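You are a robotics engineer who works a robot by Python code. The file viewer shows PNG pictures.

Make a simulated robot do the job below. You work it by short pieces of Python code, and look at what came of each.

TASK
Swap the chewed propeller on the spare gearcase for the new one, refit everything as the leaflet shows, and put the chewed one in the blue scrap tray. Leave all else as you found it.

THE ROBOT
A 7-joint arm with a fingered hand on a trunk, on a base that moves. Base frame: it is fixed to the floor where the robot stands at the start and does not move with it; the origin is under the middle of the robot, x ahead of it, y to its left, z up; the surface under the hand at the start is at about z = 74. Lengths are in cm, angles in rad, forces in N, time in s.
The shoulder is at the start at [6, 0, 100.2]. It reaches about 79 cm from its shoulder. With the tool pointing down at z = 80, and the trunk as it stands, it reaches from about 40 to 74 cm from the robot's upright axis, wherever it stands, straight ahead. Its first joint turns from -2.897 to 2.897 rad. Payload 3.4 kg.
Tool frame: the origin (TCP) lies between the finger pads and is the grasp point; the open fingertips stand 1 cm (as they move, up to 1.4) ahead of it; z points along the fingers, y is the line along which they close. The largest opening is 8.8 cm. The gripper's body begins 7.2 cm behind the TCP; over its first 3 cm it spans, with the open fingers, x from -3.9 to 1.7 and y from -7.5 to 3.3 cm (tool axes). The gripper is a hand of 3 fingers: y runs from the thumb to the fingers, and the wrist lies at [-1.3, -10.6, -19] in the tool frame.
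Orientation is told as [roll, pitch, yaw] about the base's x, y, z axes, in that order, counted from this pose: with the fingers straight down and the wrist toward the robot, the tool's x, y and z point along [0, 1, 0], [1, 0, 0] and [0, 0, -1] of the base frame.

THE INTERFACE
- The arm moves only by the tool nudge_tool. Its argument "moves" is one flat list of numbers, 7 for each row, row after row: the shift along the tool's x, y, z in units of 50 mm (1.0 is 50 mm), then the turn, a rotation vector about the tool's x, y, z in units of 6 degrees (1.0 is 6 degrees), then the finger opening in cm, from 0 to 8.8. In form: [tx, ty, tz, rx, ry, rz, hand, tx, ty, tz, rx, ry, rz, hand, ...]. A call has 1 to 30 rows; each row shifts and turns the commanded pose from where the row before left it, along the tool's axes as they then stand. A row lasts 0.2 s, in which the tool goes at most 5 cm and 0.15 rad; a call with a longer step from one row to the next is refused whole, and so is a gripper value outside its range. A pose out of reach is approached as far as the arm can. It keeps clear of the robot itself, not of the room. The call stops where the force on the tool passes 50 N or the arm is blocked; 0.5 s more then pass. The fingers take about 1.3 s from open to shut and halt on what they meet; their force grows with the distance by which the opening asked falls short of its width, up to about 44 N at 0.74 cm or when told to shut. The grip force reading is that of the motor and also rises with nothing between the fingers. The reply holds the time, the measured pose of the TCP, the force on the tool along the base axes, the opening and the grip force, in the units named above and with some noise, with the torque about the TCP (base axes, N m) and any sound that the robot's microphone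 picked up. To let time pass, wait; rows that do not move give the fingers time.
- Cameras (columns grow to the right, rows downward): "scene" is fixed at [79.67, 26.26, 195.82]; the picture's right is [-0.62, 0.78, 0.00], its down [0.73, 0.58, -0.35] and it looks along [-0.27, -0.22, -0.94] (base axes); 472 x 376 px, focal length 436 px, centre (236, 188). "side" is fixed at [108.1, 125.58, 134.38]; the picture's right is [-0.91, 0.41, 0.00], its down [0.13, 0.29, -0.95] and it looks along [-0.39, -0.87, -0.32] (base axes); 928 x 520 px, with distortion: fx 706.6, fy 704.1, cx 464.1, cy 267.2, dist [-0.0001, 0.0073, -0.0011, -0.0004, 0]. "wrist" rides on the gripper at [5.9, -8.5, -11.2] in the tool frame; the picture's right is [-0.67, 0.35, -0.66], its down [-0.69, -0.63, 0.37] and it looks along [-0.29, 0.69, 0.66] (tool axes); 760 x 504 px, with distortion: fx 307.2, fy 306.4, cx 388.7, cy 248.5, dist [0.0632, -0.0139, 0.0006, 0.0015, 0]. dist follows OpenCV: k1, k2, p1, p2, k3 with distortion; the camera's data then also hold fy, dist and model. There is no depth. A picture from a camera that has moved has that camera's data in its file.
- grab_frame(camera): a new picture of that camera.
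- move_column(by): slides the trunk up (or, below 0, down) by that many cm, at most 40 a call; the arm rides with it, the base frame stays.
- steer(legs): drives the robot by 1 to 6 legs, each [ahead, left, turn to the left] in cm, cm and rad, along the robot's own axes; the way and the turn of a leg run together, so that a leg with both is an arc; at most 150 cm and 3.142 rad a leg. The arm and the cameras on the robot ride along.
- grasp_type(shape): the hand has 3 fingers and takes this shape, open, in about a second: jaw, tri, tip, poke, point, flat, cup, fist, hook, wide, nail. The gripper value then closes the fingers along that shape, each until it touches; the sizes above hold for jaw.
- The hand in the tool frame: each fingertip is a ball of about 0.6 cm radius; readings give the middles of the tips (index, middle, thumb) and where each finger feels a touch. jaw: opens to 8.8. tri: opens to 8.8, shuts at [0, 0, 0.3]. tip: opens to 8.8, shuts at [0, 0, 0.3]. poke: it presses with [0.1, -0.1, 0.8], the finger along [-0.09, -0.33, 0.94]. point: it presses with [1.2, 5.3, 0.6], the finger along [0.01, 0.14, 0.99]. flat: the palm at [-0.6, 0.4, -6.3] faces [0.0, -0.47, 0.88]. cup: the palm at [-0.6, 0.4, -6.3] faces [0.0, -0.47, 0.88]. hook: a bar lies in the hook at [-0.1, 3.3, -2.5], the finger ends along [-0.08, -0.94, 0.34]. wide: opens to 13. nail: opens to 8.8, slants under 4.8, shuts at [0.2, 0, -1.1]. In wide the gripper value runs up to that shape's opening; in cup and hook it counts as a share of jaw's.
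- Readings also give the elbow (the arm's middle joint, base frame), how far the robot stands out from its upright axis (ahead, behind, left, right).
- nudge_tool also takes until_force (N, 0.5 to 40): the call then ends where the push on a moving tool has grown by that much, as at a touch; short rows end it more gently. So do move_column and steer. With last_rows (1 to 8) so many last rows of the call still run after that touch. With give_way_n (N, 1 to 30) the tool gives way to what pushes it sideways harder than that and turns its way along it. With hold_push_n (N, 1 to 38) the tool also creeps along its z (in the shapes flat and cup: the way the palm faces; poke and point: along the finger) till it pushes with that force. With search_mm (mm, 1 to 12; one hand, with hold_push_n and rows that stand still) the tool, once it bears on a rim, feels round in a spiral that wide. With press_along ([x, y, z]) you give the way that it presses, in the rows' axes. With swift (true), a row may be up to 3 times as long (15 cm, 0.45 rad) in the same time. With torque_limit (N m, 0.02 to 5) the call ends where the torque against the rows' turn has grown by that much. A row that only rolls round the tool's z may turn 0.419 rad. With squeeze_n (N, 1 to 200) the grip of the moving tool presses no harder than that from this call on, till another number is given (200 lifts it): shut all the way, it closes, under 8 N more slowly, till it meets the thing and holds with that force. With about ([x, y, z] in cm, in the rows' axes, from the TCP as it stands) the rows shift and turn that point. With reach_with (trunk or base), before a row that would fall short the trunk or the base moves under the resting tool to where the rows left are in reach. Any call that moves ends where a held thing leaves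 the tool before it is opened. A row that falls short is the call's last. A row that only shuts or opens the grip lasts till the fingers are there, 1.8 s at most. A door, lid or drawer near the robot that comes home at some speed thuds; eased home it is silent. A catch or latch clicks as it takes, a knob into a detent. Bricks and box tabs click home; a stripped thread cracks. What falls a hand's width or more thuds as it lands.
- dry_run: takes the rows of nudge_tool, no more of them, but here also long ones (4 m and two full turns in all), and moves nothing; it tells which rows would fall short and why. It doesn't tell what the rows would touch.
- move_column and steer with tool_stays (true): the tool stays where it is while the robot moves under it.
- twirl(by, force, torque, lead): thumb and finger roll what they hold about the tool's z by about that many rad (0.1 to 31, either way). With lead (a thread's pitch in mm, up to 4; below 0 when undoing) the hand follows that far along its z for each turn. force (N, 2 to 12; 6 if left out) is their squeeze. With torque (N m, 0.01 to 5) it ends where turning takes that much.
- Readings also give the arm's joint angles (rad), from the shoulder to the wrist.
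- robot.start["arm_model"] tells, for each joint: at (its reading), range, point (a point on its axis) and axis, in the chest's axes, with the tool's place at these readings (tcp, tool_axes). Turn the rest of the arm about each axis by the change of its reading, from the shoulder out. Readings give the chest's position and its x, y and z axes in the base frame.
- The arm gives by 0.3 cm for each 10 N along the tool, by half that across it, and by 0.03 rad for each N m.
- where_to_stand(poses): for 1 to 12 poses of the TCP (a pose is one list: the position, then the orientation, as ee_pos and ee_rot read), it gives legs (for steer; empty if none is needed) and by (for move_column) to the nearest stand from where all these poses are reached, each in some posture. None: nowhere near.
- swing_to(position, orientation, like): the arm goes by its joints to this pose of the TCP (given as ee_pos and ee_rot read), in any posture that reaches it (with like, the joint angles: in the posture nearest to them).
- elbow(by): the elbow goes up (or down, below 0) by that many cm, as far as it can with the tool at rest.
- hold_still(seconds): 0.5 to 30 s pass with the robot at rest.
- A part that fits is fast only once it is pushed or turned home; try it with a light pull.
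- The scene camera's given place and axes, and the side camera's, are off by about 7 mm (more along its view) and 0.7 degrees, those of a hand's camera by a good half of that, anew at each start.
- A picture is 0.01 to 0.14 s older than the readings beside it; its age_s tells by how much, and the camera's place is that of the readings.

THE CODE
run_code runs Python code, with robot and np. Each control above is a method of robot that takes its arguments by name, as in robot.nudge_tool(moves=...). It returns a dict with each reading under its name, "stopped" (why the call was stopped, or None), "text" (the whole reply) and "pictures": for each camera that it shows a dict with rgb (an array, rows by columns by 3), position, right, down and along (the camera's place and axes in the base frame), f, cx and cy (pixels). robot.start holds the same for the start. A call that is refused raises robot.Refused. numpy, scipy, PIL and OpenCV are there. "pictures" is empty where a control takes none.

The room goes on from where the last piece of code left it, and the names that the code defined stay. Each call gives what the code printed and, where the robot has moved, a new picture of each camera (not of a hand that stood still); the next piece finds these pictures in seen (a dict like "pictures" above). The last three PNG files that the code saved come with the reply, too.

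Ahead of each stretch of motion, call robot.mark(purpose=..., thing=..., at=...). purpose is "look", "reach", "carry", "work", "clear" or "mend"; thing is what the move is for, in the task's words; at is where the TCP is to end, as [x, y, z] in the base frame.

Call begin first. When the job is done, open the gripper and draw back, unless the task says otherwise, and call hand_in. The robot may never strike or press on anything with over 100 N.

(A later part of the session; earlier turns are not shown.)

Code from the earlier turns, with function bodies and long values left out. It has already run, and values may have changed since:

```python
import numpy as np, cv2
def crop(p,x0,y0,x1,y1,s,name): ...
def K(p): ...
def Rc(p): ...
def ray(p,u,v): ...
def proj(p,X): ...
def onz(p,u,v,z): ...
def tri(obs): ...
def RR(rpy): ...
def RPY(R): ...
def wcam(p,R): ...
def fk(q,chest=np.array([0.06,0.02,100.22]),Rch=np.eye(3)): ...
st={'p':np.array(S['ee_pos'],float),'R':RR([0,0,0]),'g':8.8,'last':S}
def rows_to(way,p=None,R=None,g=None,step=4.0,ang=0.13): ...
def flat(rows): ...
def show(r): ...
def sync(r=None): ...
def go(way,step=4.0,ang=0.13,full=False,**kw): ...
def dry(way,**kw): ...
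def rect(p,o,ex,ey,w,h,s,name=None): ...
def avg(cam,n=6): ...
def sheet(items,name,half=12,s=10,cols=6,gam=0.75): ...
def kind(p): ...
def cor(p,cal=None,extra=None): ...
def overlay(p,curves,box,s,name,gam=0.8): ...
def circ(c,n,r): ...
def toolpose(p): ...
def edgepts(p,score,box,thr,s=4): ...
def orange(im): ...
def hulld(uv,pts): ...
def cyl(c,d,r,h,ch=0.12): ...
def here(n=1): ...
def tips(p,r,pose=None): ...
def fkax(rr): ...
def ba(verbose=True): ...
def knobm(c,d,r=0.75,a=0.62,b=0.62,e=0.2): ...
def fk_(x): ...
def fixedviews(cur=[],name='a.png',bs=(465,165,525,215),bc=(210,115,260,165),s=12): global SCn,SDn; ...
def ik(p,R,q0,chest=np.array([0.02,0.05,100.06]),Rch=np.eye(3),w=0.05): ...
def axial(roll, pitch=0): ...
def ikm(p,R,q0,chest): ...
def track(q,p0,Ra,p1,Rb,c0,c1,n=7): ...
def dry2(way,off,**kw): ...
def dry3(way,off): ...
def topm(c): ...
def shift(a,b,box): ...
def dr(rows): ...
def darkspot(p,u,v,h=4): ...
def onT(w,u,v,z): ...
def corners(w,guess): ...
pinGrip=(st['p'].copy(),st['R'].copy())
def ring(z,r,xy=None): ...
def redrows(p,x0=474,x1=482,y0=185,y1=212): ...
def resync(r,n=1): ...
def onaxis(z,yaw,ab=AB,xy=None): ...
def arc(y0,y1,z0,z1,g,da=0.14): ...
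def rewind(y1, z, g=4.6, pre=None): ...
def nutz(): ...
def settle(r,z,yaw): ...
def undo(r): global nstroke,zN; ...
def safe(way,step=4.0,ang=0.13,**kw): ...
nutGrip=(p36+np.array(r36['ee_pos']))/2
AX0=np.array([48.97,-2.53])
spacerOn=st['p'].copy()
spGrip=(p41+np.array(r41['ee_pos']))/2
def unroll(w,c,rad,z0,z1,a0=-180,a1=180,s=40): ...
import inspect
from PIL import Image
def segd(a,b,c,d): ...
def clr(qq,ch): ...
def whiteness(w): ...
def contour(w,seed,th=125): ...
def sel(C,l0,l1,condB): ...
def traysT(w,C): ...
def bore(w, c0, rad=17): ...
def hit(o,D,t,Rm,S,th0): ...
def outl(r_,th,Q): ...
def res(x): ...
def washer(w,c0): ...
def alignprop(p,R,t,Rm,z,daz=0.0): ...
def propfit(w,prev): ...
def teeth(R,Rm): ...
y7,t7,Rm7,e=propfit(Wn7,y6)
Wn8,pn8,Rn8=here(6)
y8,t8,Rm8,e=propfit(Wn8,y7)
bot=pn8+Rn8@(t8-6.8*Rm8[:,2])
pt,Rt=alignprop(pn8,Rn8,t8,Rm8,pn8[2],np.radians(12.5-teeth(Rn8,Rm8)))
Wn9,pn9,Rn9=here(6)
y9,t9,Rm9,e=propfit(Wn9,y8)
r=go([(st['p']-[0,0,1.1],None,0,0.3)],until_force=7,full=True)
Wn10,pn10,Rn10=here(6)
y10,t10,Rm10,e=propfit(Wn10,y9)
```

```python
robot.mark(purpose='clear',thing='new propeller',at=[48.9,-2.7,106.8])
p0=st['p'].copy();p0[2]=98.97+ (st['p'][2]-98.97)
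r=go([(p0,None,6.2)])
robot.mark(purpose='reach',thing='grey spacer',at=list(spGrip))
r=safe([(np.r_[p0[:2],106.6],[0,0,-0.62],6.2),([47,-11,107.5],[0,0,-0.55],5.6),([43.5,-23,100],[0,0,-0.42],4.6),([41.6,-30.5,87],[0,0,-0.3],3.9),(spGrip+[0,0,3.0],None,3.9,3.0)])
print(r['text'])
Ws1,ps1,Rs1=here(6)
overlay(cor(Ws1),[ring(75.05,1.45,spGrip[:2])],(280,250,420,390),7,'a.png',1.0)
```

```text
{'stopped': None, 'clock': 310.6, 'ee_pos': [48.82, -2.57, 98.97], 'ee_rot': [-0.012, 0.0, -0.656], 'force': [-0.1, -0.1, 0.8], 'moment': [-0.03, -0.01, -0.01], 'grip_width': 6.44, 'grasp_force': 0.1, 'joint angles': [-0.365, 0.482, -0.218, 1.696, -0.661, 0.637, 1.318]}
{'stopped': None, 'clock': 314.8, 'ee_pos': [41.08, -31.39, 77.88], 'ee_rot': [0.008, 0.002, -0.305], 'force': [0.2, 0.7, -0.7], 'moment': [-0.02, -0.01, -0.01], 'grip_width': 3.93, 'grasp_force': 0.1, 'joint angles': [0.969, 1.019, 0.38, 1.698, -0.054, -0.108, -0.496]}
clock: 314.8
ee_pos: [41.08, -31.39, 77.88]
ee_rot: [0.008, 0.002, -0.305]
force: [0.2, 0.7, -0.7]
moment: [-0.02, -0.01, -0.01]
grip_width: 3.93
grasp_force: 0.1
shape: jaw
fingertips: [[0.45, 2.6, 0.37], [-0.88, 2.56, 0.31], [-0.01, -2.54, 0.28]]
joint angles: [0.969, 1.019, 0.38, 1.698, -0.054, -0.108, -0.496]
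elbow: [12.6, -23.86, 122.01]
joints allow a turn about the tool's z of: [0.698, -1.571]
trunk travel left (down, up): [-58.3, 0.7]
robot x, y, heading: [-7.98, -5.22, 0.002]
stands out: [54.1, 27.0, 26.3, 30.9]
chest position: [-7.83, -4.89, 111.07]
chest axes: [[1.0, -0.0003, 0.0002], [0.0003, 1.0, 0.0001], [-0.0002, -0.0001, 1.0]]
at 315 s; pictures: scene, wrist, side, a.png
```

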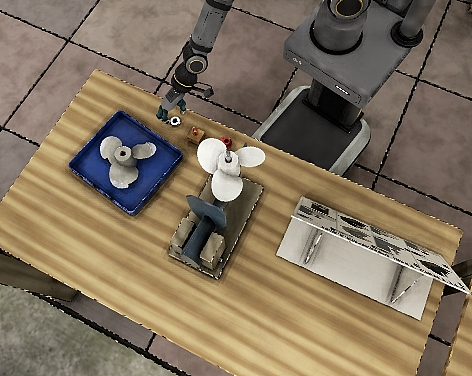

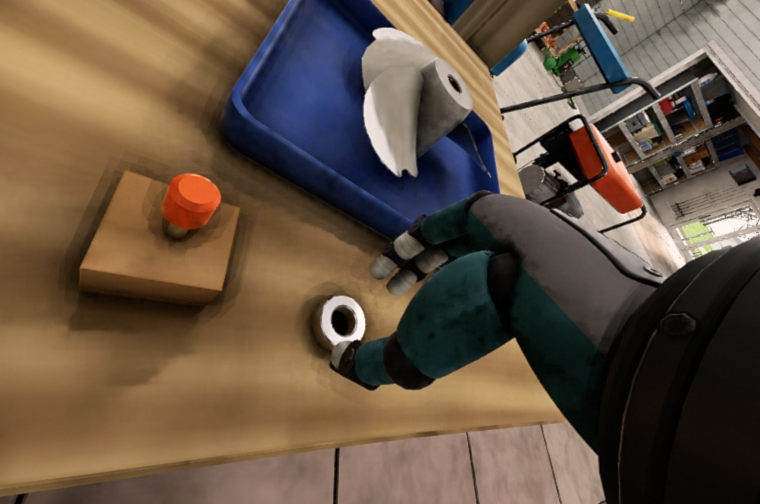

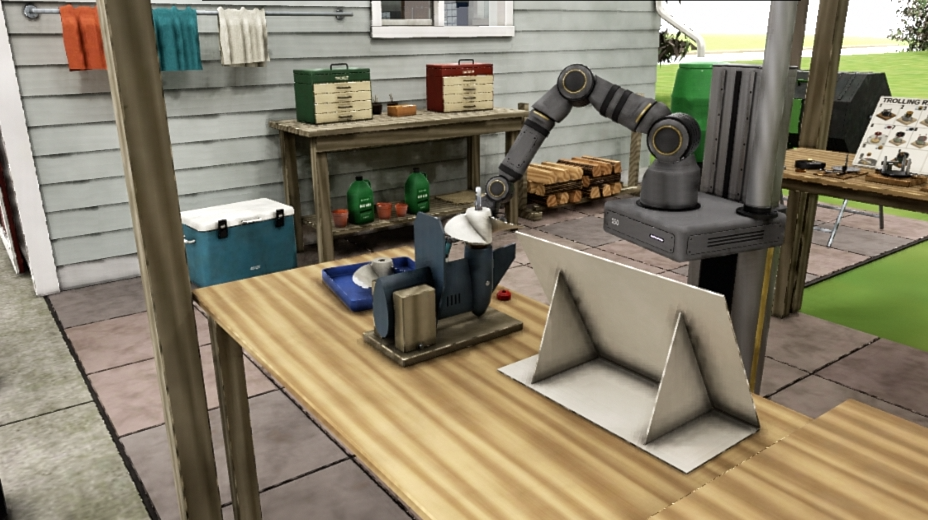

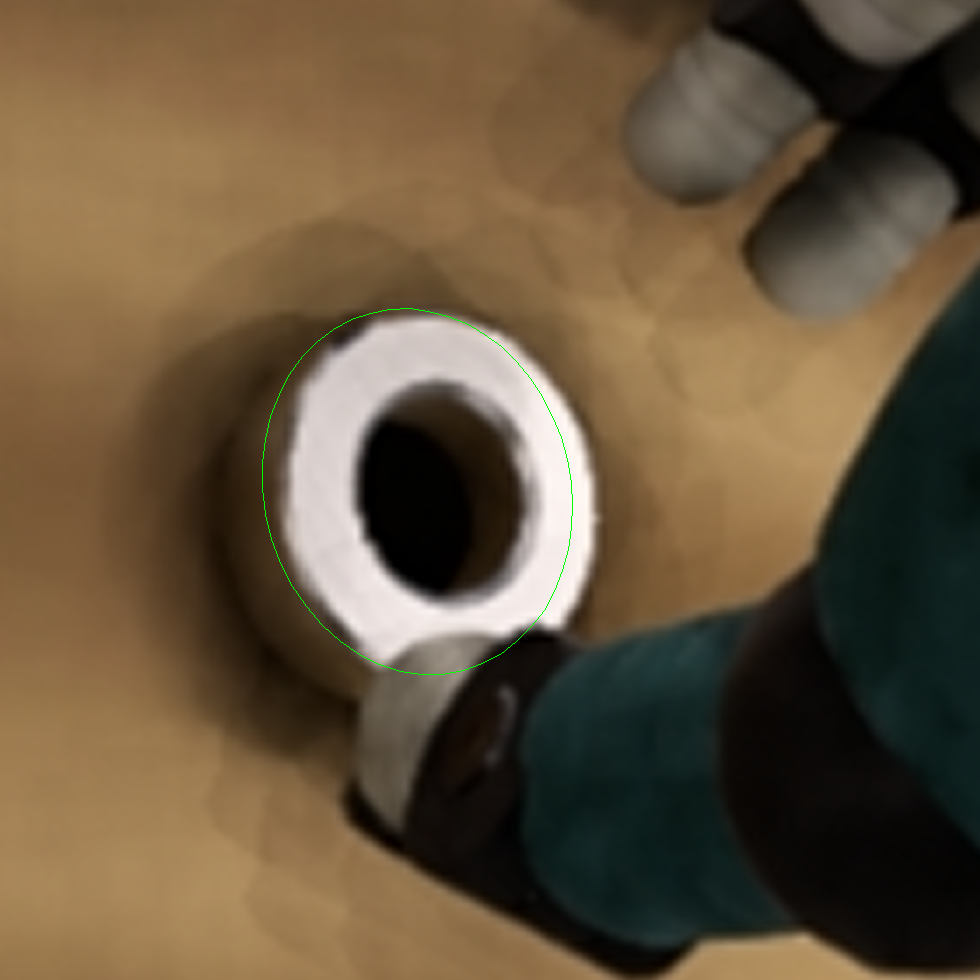

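```python
c=onz(cor(Ws1),343.6,320.3,75.1);print(c,ps1,st['p'])
tg=onaxis(75.05,-0.3,(-0.2,0),c[:2]);d=st['p']-(ps1+np.array(r['ee_pos']))/2;print(tg,d)
tgc=tg+np.r_[(st['p']-ps1)[:2],d[2]]
r=go([(tgc+[0,0,0.9],[0,0,-0.3],3.9,1.2),(tgc,None,3.9,0.45)],until_force=2.5)
Ws2,ps2,Rs2=here(3);print(ps2)
r=go([(None,None,0)],squeeze_n=8,full=True)
Ws3,ps3,Rs3=here(4)
a=overlay(cor(Ws2),[],(320,255,420,375),6,None,1.0);b=overlay(cor(Ws3),[],(320,255,420,375),6,None,1.0)
Image.fromarray(np.hstack([a,b])).save('a.png')
```

```text
[ 41.28  -31.664  75.1  ] [ 41.206 -31.445  78.006] [ 41.29  -31.502  77.968]
[ 41.339 -31.473  75.05 ] [ 0.147 -0.085  0.025]
{'stopped': None, 'clock': 316.6, 'ee_pos': [41.1, -31.53, 75.1], 'ee_rot': [0.008, 0.002, -0.305], 'force': [-0.2, -0.3, 0.1], 'moment': [0.0, 0.0, 0.02], 'grip_width': 3.93, 'grasp_force': 0.1, 'joint angles': [0.962, 1.115, 0.372, 1.639, -0.075, -0.14, -0.504]}
[ 41.2   -31.559  75.104]
clock: 317.9
ee_pos: [41.09, -31.52, 75.06]
ee_rot: [0.008, 0.002, -0.305]
force: [-0.5, 0.7, 0.1]
mean force: [-0.13, -0.02, -0.15]
moment: [0.0, -0.04, 0.01]
grip_width: 2.46
grasp_force: 6.4
shape: jaw
fingertips: [[0.53, 1.73, 0.31], [-0.87, 1.82, 0.35], [0.03, -1.89, 0.19]]
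touch: [[0.32, 1.36, 0.3], [-0.68, 1.42, 0.3], [-0.03, -1.42, 0.23]]
joint angles: [0.962, 1.115, 0.372, 1.639, -0.075, -0.141, -0.504]
elbow: [13.18, -24.64, 119.56]
joints allow a turn about the tool's z of: [0.698, -1.396]
trunk travel left (down, up): [-58.3, 0.7]
robot x, y, heading: [-7.98, -5.22, 0.002]
stands out: [53.7, 27.0, 26.3, 30.9]
chest position: [-7.82, -4.9, 111.07]
chest axes: [[1.0, -0.0003, 0.0002], [0.0003, 1.0, 0.0001], [-0.0002, -0.0001, 1.0]]
at 318 s; pictures: scene, wrist, side, a.png
```

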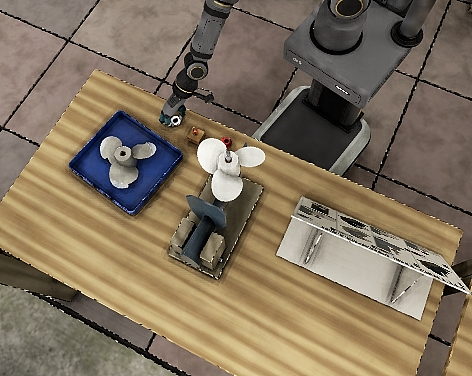

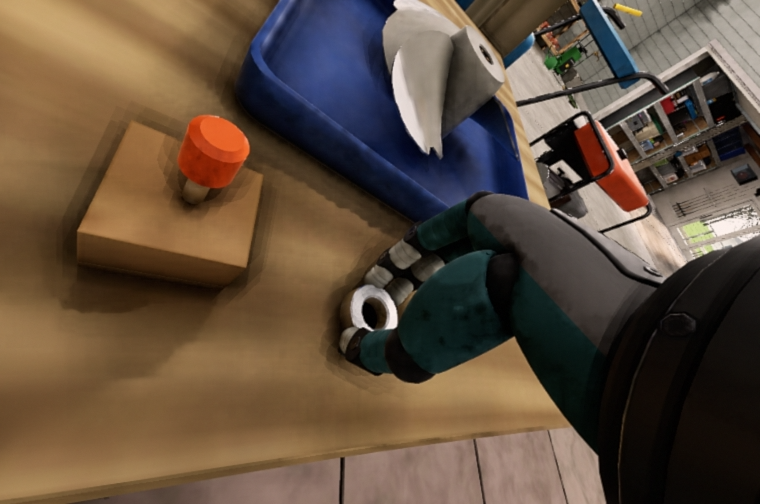

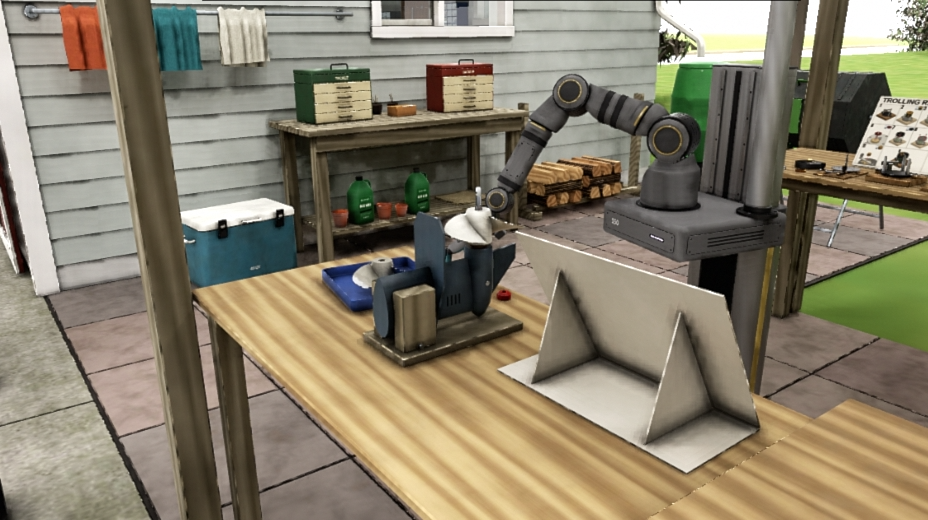

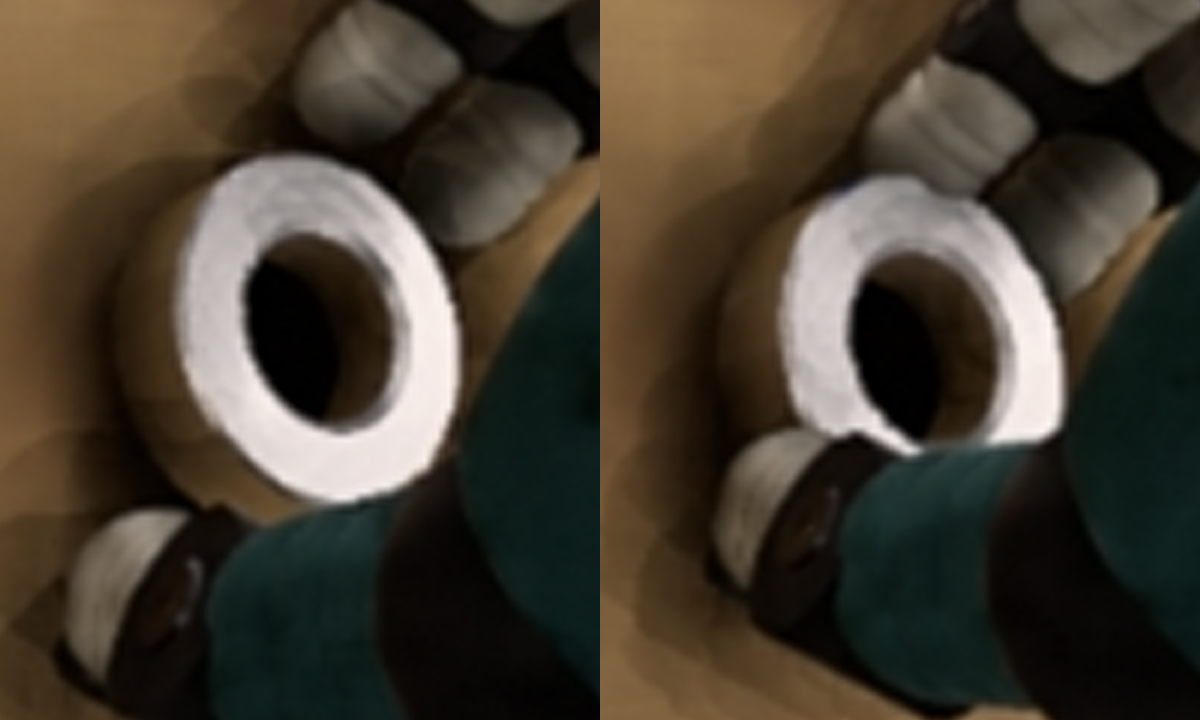

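```python
cs=onT(Ws3,320+(925-600)/6+0.7,255+352/6,0.0);print(cs)
tg=onaxis(106.3,-0.3,cs[:2],[49.0,-2.53]);print(tg)
robot.mark(purpose='carry',thing='grey spacer',at=[tg[0],tg[1],100.8])
p0=st['p'].copy()
r=safe([(p0+[0,0,2],None,0,1.0),([41.6,-30.5,88],None,0),([43.5,-23,101],None,0),([47,-11,107.5],None,0),(tg+[0,-1.5,1.0],None,0),(tg,None,0,1.0)])
Ws4,ps4,Rs4=here(6);print(ps4)
overlay(cor(Ws4),[ring(104.45,0.5,AX0),ring(99.85,2.38,AX0),ring(99.85,0.88,AX0)],(270,250,420,380),7,'a.png',1.0)
fixedviews([np.array([[*AX0,108],[*AX0,100]])],'b.png',bs=(455,160,505,220),bc=(205,120,255,180),s=12)
```

```text
[-0.291 -0.17   0.   ]
[ 49.249  -2.302 106.3  ]
{'stopped': None, 'clock': 321.8, 'ee_pos': [49.05, -2.38, 106.44], 'ee_rot': [0.007, -0.001, -0.305], 'force': [-0.1, -0.6, 0.1], 'moment': [0.0, -0.05, -0.02], 'grip_width': 2.25, 'grasp_force': 6.1, 'joint angles': [0.0, 0.298, 0.129, 1.693, -0.504, 0.604, 0.757]}
[ 49.175  -2.475 106.361]
at 322 s; pictures: scene, wrist, side, a.png, b.png
```

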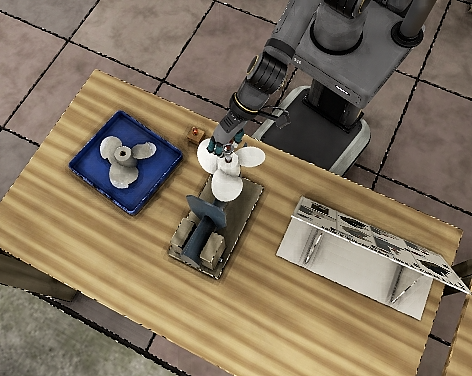

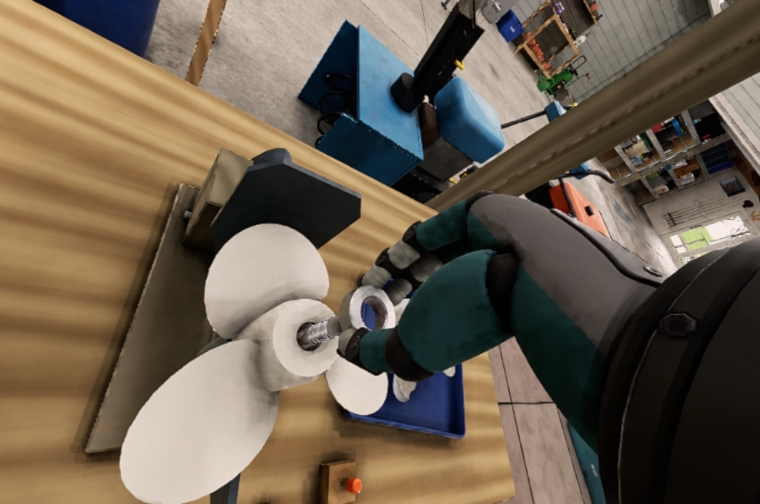

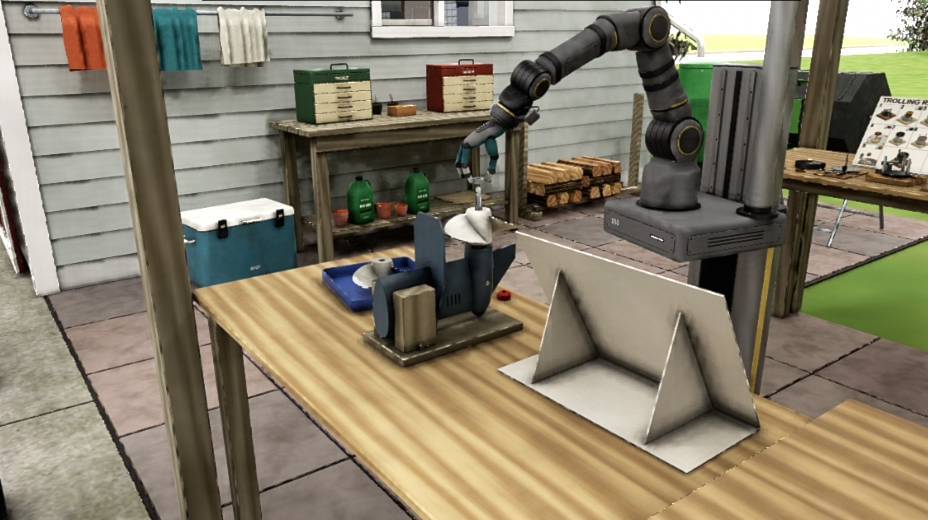

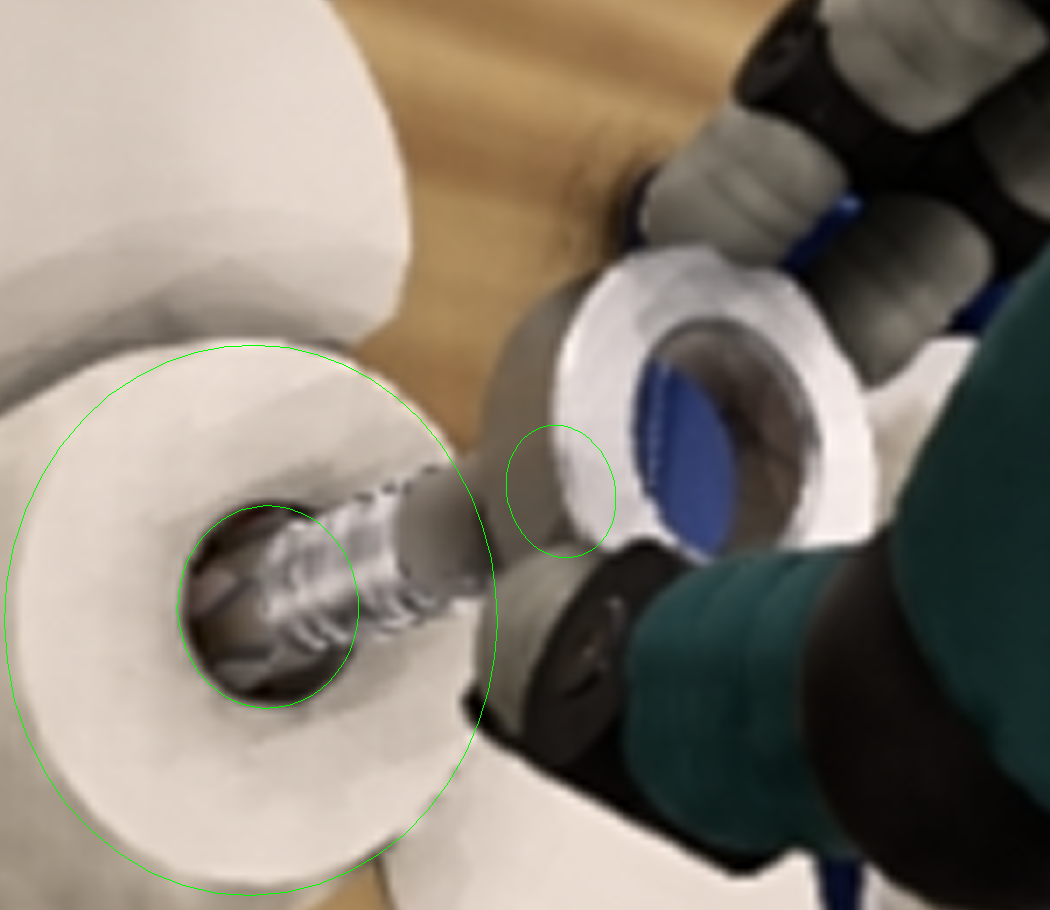

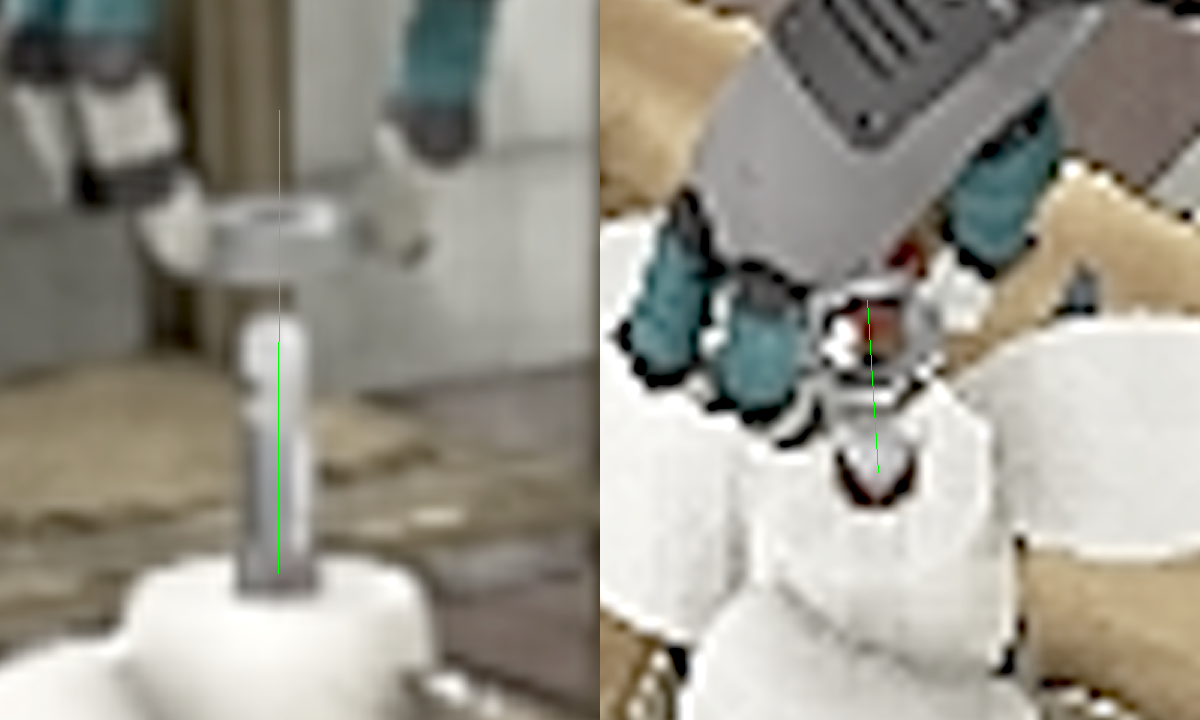

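```python
cs=onT(Ws4,270+727/7,250+445/7,0.0);cw=ps4+Rs4@cs;sh=onz(cor(Ws4),270+272/7,250+603/7,99.8);sh2=onz(cor(Ws4),270+450/7,250+533/7,102.7);print(cs,cw,sh,sh2)
d=np.r_[(sh[:2]+sh2[:2])/2-cw[:2],0];print(d)
pt=st['p']+d-[0,0,0.5]
r=go([(pt,None,0),(np.r_[pt[:2],102.0],None,0,0.5),(np.r_[pt[:2],100.5],None,0,0.3)],until_force=2.5,full=True)
Ws5,ps5,Rs5=here(4);print(ps5)
overlay(cor(Ws5),[],(300,250,440,380),7,'a.png',1.0)
fixedviews([ring(100.85,1.45,AX0)],'b.png',bs=(455,170,505,230),bc=(205,120,255,180),s=12)
```

```text
[-0.239 -0.207  0.   ] [ 48.906  -2.641 106.358] [49.006 -2.557 99.8  ] [ 49.045  -2.608 102.7  ]
[0.12  0.059 0.   ]
clock: 325.6
ee_pos: [49.21, -2.23, 100.84]
ee_rot: [0.006, -0.001, -0.302]
force: [1.0, 0.1, 0.7]
moment: [0.04, 0.0, -0.02]
grip_width: 2.2
grasp_force: 7.1
shape: jaw
fingertips: [[0.47, 1.59, 0.42], [-0.9, 1.7, 0.25], [0.18, -1.89, 0.29]]
touch: [[0.36, 1.16, 0.38], [-0.75, 1.36, 0.29], [0.02, -1.49, 0.22]]
joint angles: [-0.061, 0.384, 0.059, 1.765, -0.616, 0.463, 0.899]
elbow: [11.14, -3.83, 134.13]
joints allow a turn about the tool's z of: [1.745, -2.269]
trunk travel left (down, up): [-58.3, 0.7]
robot x, y, heading: [-7.98, -5.21, 0.002]
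stands out: [61.7, 27.0, 26.3, 26.3]
chest position: [-7.87, -4.95, 111.09]
chest axes: [[1.0, -0.0003, 0.0003], [0.0003, 1.0, -0.0005], [-0.0003, 0.0005, 1.0]]
stopped in row 14: the force on the tool changed by as much as was asked; the commanded pose now lies on the row's line, as far along as the tool got
[ 49.28   -2.284 100.89 ]
at 326 s; pictures: scene, wrist, side, a.png, b.png
```

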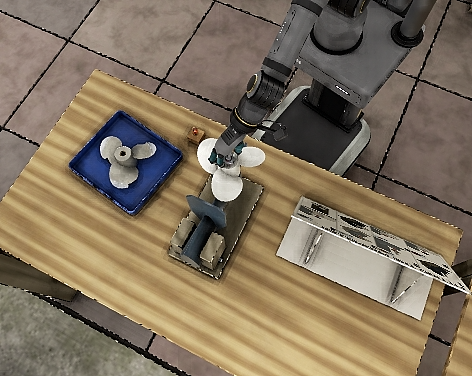

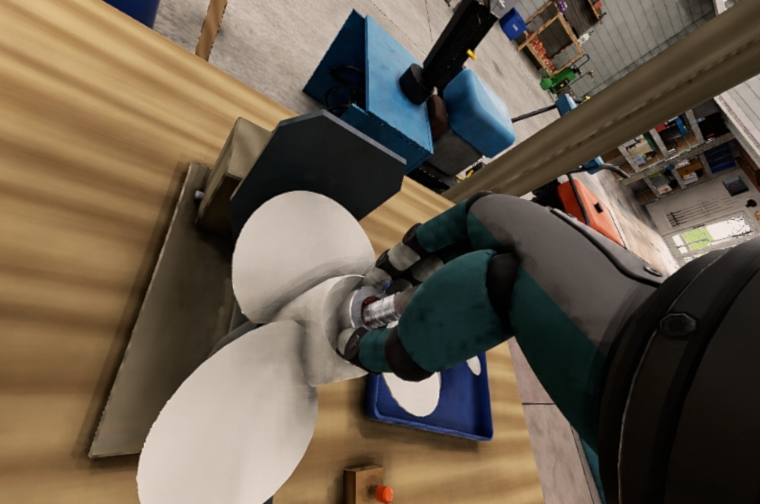

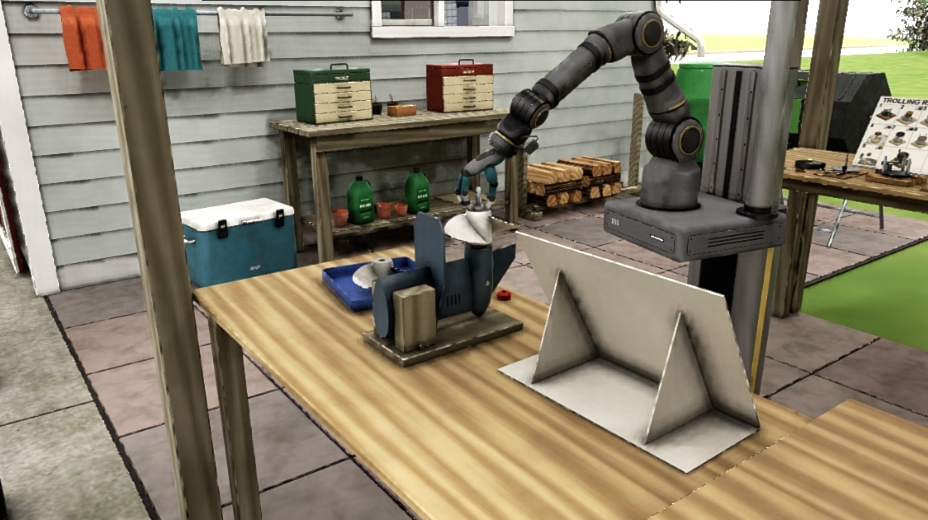

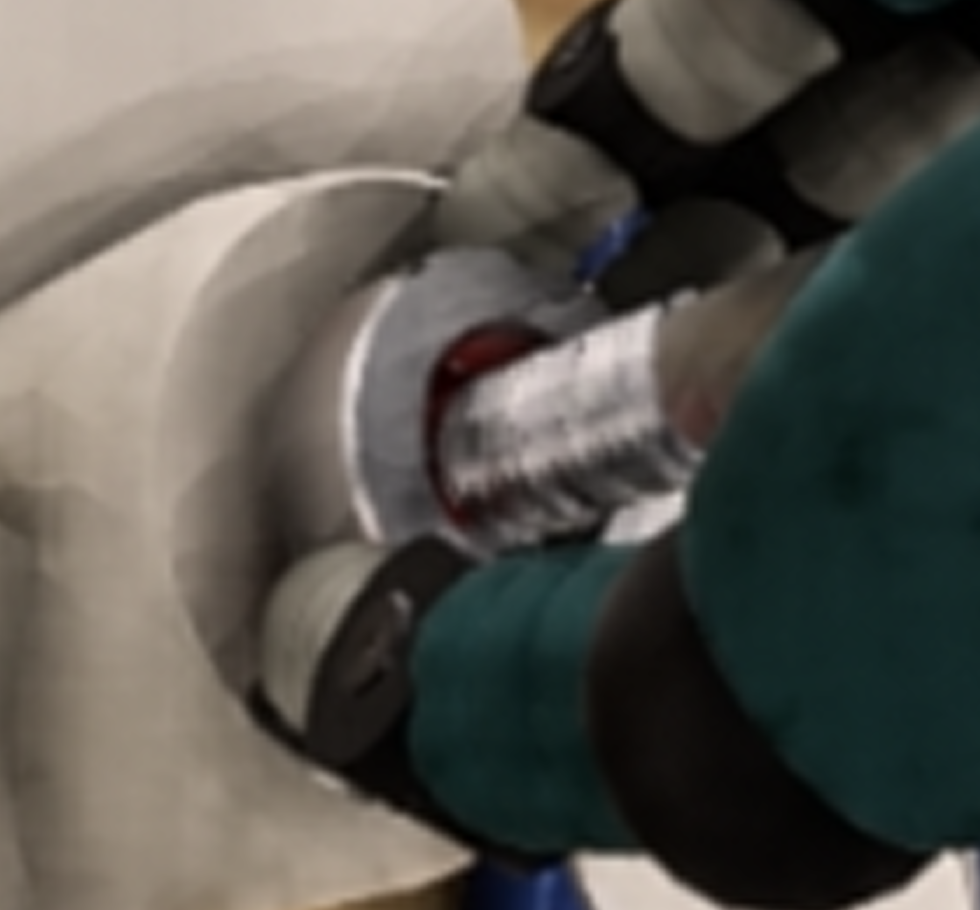

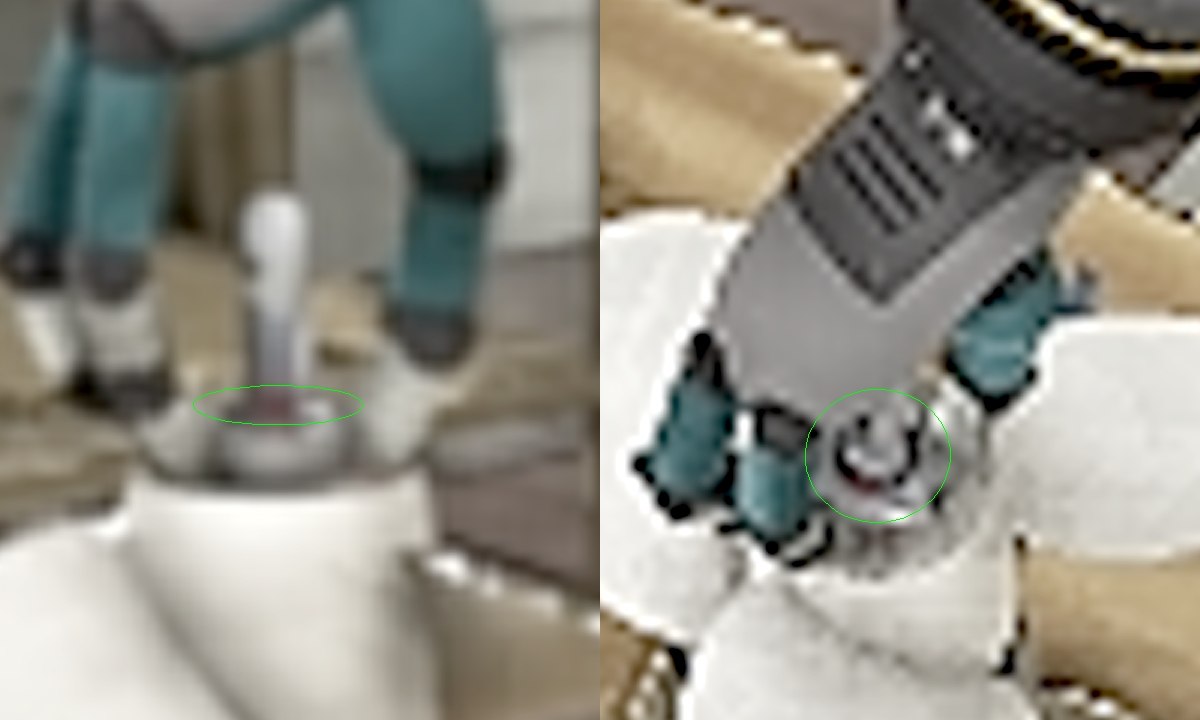

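```python
robot.mark(purpose='clear',thing='grey spacer',at=[49.3,-2.2,106.3])
p0=st['p'].copy()
r=go([(p0,None,4.4)])
robot.mark(purpose='reach',thing='red nut',at=list(nutGrip))
r=safe([(np.r_[p0[:2],106.3],[0,0,-0.28],4.4),([43,-10.5,106],[0,0,-0.2],4.4),([37.6,-14.6,97],[0,0,-0.08],4.4),(nutGrip+[0,0,10],[0,0,0],4.4),(nutGrip+[0,0,3.6],None,4.4,3.2)])
print(r['text'])
Wt1,pt1,Rt1=here(6);print(pt1)
overlay(cor(Wt1),[ring(75.9,1.1,nutGrip[:2]),ring(75.25,1.5,nutGrip[:2])],(280,250,420,390),7,'a.png',1.0)
fixedviews([ring(100.85,1.45,AX0)],'b.png',bs=(455,170,505,230),bc=(205,120,255,180),s=12)
```

```text
{'stopped': None, 'clock': 327.0, 'ee_pos': [49.16, -2.19, 100.68], 'ee_rot': [0.006, -0.001, -0.302], 'force': [0.0, 0.4, -0.4], 'moment': [0.0, -0.02, -0.01], 'grip_width': 4.43, 'grasp_force': 0.0, 'joint angles': [-0.065, 0.384, 0.058, 1.766, -0.618, 0.463, 0.902]}
{'stopped': None, 'clock': 330.3, 'ee_pos': [36.66, -14.37, 78.71], 'ee_rot': [-0.005, 0.002, -0.003], 'force': [0.2, -1.6, -0.4], 'moment': [0.04, -0.02, -0.02], 'grip_width': 4.42, 'grasp_force': 0.0, 'joint angles': [1.164, 1.037, 0.775, 2.182, 0.422, -0.442, -1.292]}
clock: 330.3
ee_pos: [36.66, -14.37, 78.71]
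ee_rot: [-0.005, 0.002, -0.003]
force: [0.2, -1.6, -0.4]
moment: [0.04, -0.02, -0.02]
grip_width: 4.42
grasp_force: 0.0
shape: jaw
fingertips: [[0.51, 2.8, 0.37], [-0.92, 2.84, 0.34], [0.03, -2.88, 0.19]]
joint angles: [1.164, 1.037, 0.775, 2.182, 0.422, -0.442, -1.292]
elbow: [9.8, -25.86, 122.04]
joints allow a turn about the tool's z of: [5.585, -3.316]
trunk travel left (down, up): [-58.3, 0.7]
robot x, y, heading: [-7.98, -5.21, 0.002]
stands out: [50.2, 27.0, 26.3, 28.3]
chest position: [-7.86, -5.0, 111.02]
chest axes: [[1.0, -0.0003, 0.0003], [0.0003, 1.0, -0.0001], [-0.0003, 0.0001, 1.0]]
[ 36.785 -14.415  78.625]
at 330 s; pictures: scene, wrist, side, a.png, b.png
```

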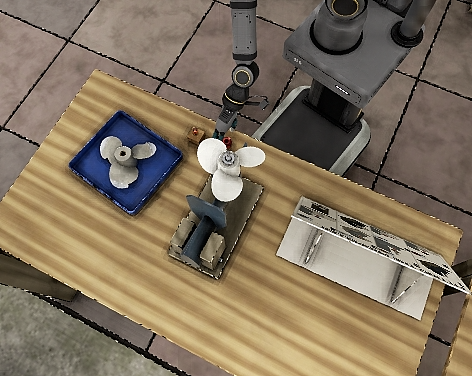

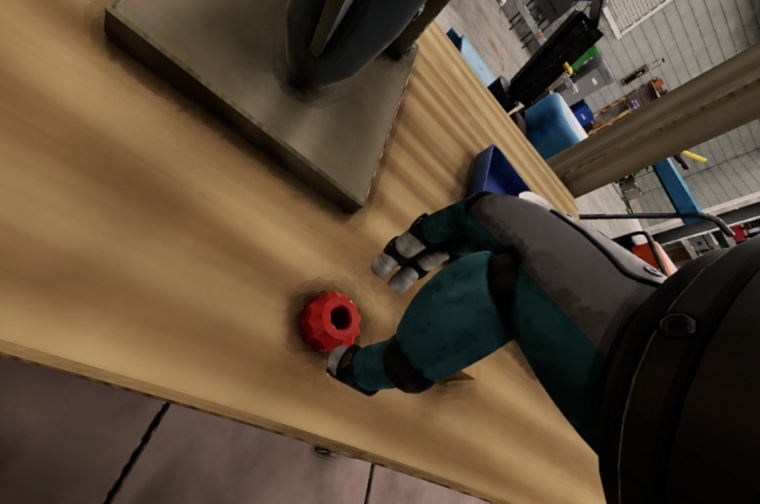

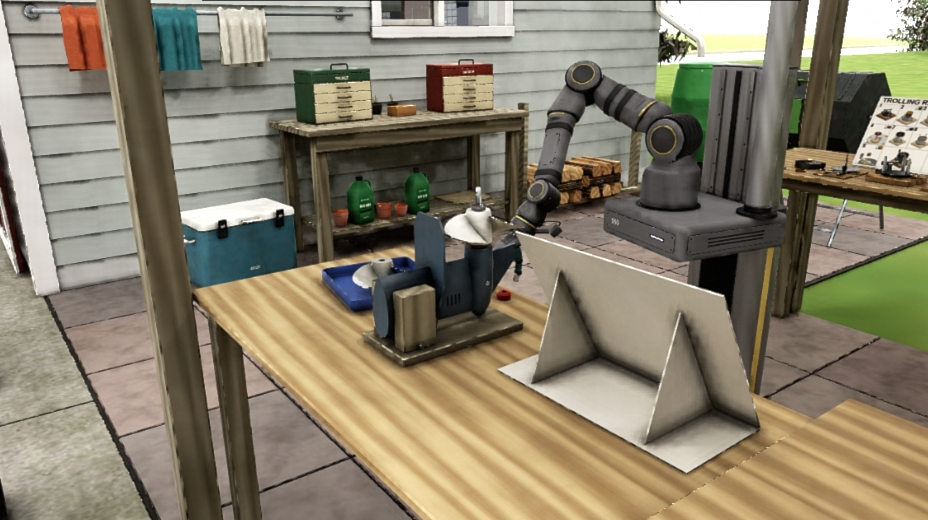

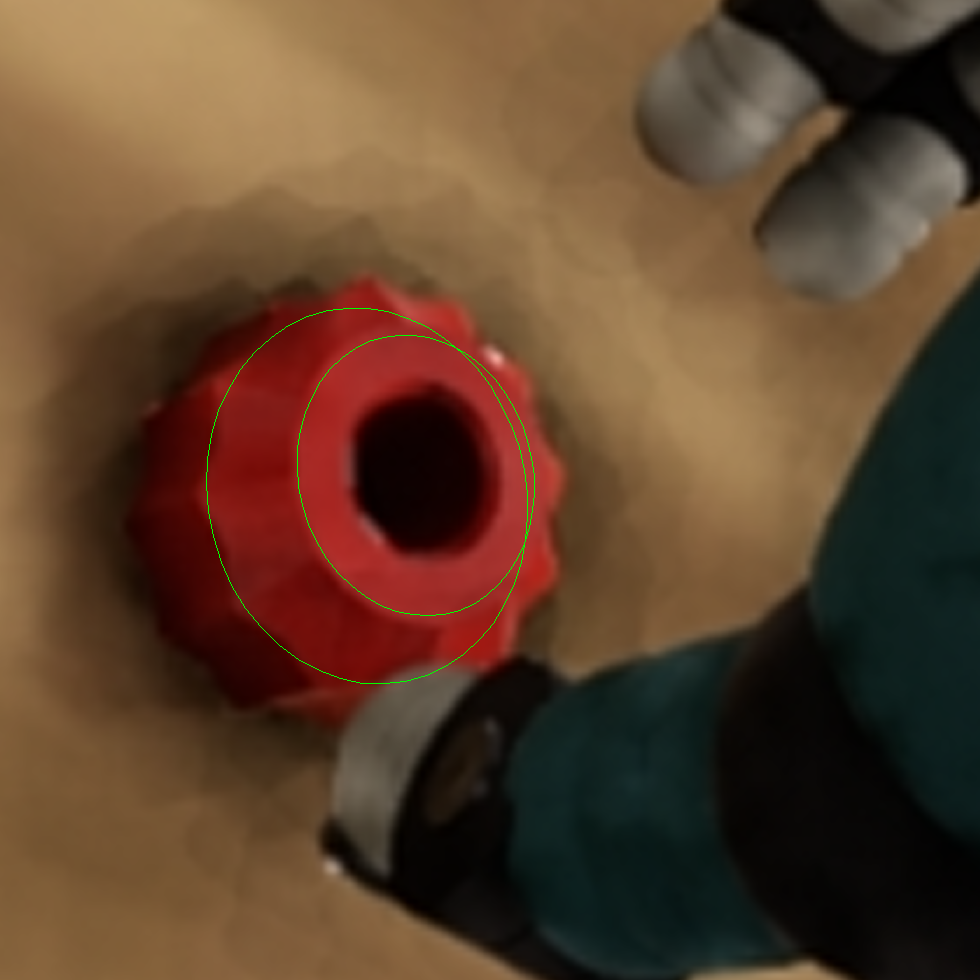

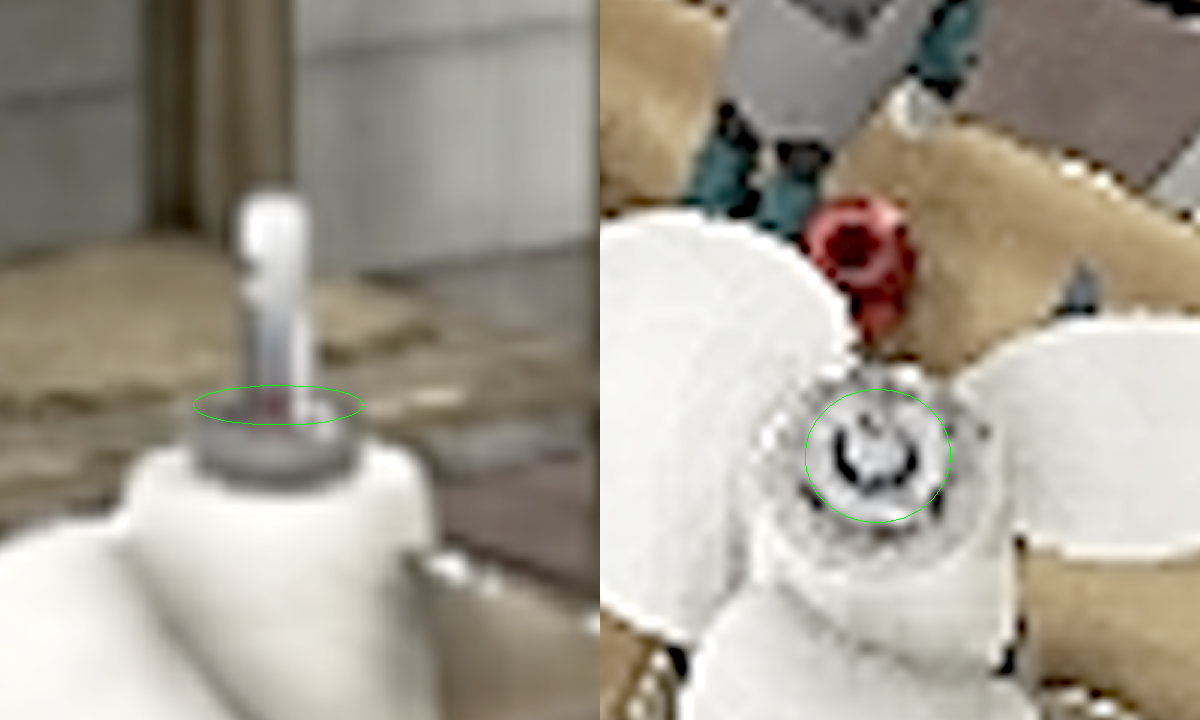

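```python
c=onz(cor(Wt1),280+424/7,250+469/7,75.9);print(c,pt1,st['p'])
tg=onaxis(75.05,0,(-0.2,-0.05),c[:2]);tgc=tg+np.r_[(st['p']-pt1)[:2],0];print(tg,tgc)
r=go([(tgc+[0,0,1.0],[0,0,0],4.4,1.4),(tgc,None,4.4,0.5)],until_force=3)
Wt2,pt2,Rt2=here(3);print(pt2)
r=go([(None,None,0)],squeeze_n=14,full=True)
Wt3,pt3,Rt3=here(4)
a=overlay(cor(Wt2),[],(320,255,420,375),6,None,1.0);b=overlay(cor(Wt3),[],(320,255,420,375),6,None,1.0)
Image.fromarray(np.hstack([a,b])).save('a.png')
def nutway(Y):
    tg=onaxis(106.4,Y,(-0.2,-0.05),[49.05,-2.5]);p0=st['p'].copy()
    return [(p0+[0,0,2],None,0,2.0),(p0+[0,0,12],None,0,5),([37.6,-14.6,99],[0,0,0.15],0,4.8),([41,-12,107],[0,0,0.5],0,4.8),(tg+[-1.5,-1.8,1.3],[0,0,Y-0.14],0,4.8),(tg,[0,0,Y],0,4.8)]
for Y in [1.5,1.8,2.0,2.2]:
    rows=rows_to(nutway(Y),step=4.8,ang=0.145)[0];print(Y,len(rows),dr(rows))
```

```text
[ 36.849 -14.308  75.9  ] [ 36.785 -14.415  78.625] [ 36.812 -14.296  78.646]
[ 36.899 -14.108  75.05 ] [ 36.926 -13.989  75.05 ]
{'stopped': None, 'clock': 332.3, 'ee_pos': [36.81, -14.08, 75.03], 'ee_rot': [-0.005, 0.002, -0.001], 'force': [-0.3, -0.5, -0.2], 'moment': [0.0, -0.02, -0.02], 'grip_width': 4.42, 'grasp_force': 0.1, 'joint angles': [1.15, 1.182, 0.744, 2.112, 0.351, -0.494, -1.314]}
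[ 36.921 -14.099  75.306]
clock: 334.1
ee_pos: [36.8, -14.09, 75.03]
ee_rot: [-0.005, 0.002, -0.001]
force: [-0.3, 0.6, -0.5]
mean force: [0.1, -0.01, 0.1]
moment: [-0.01, -0.06, -0.01]
grip_width: 2.62
grasp_force: 13.9
shape: jaw
fingertips: [[0.5, 1.96, 0.32], [-0.88, 1.89, 0.31], [0.02, -1.92, 0.19]]
touch: [[0.4, 1.48, 0.34], [-0.71, 1.58, 0.3], [0.04, -1.61, 0.21]]
joint angles: [1.152, 1.183, 0.744, 2.112, 0.351, -0.496, -1.316]
elbow: [10.46, -26.83, 118.3]
joints allow a turn about the tool's z of: [5.76, -3.316]
trunk travel left (down, up): [-58.3, 0.7]
robot x, y, heading: [-7.98, -5.22, 0.002]
stands out: [49.7, 27.0, 26.3, 29.6]
chest position: [-7.89, -5.02, 110.83]
chest axes: [[1.0, -0.0003, 0.0003], [0.0003, 1.0, 0.0], [-0.0003, 0.0, 1.0]]
1.5 16 every row is in reach
1.8 18 every row is in reach
2.0 20 would fall short: row 20 (row 20: the arm is stretched; short by 1.2 cm and 0.07 rad; no clear posture reaches the last pose from here; it does with the base 10.0 cm ahead and 0.0 to the left; it does with the tool turned by [0.209, -0.471, 0.0] rad about the base axes; with reach_with the robot looks for a place from which the rows are in reach)
2.2 21 would fall short: row 20, 21 (row 20: joint 6 at its end (1 is at the shoulder); short by 0.3 cm and 0.035 rad; no clear posture reaches the last pose from here; it does with the base 10.0 cm ahead and 0.0 to the left; it does with the tool turned by [0.314, -0.419, 0.0] rad about the base axes; with reach_with the robot looks for a place from which the rows are in reach)
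at 334 s; pictures: scene, wrist, side, a.png
```

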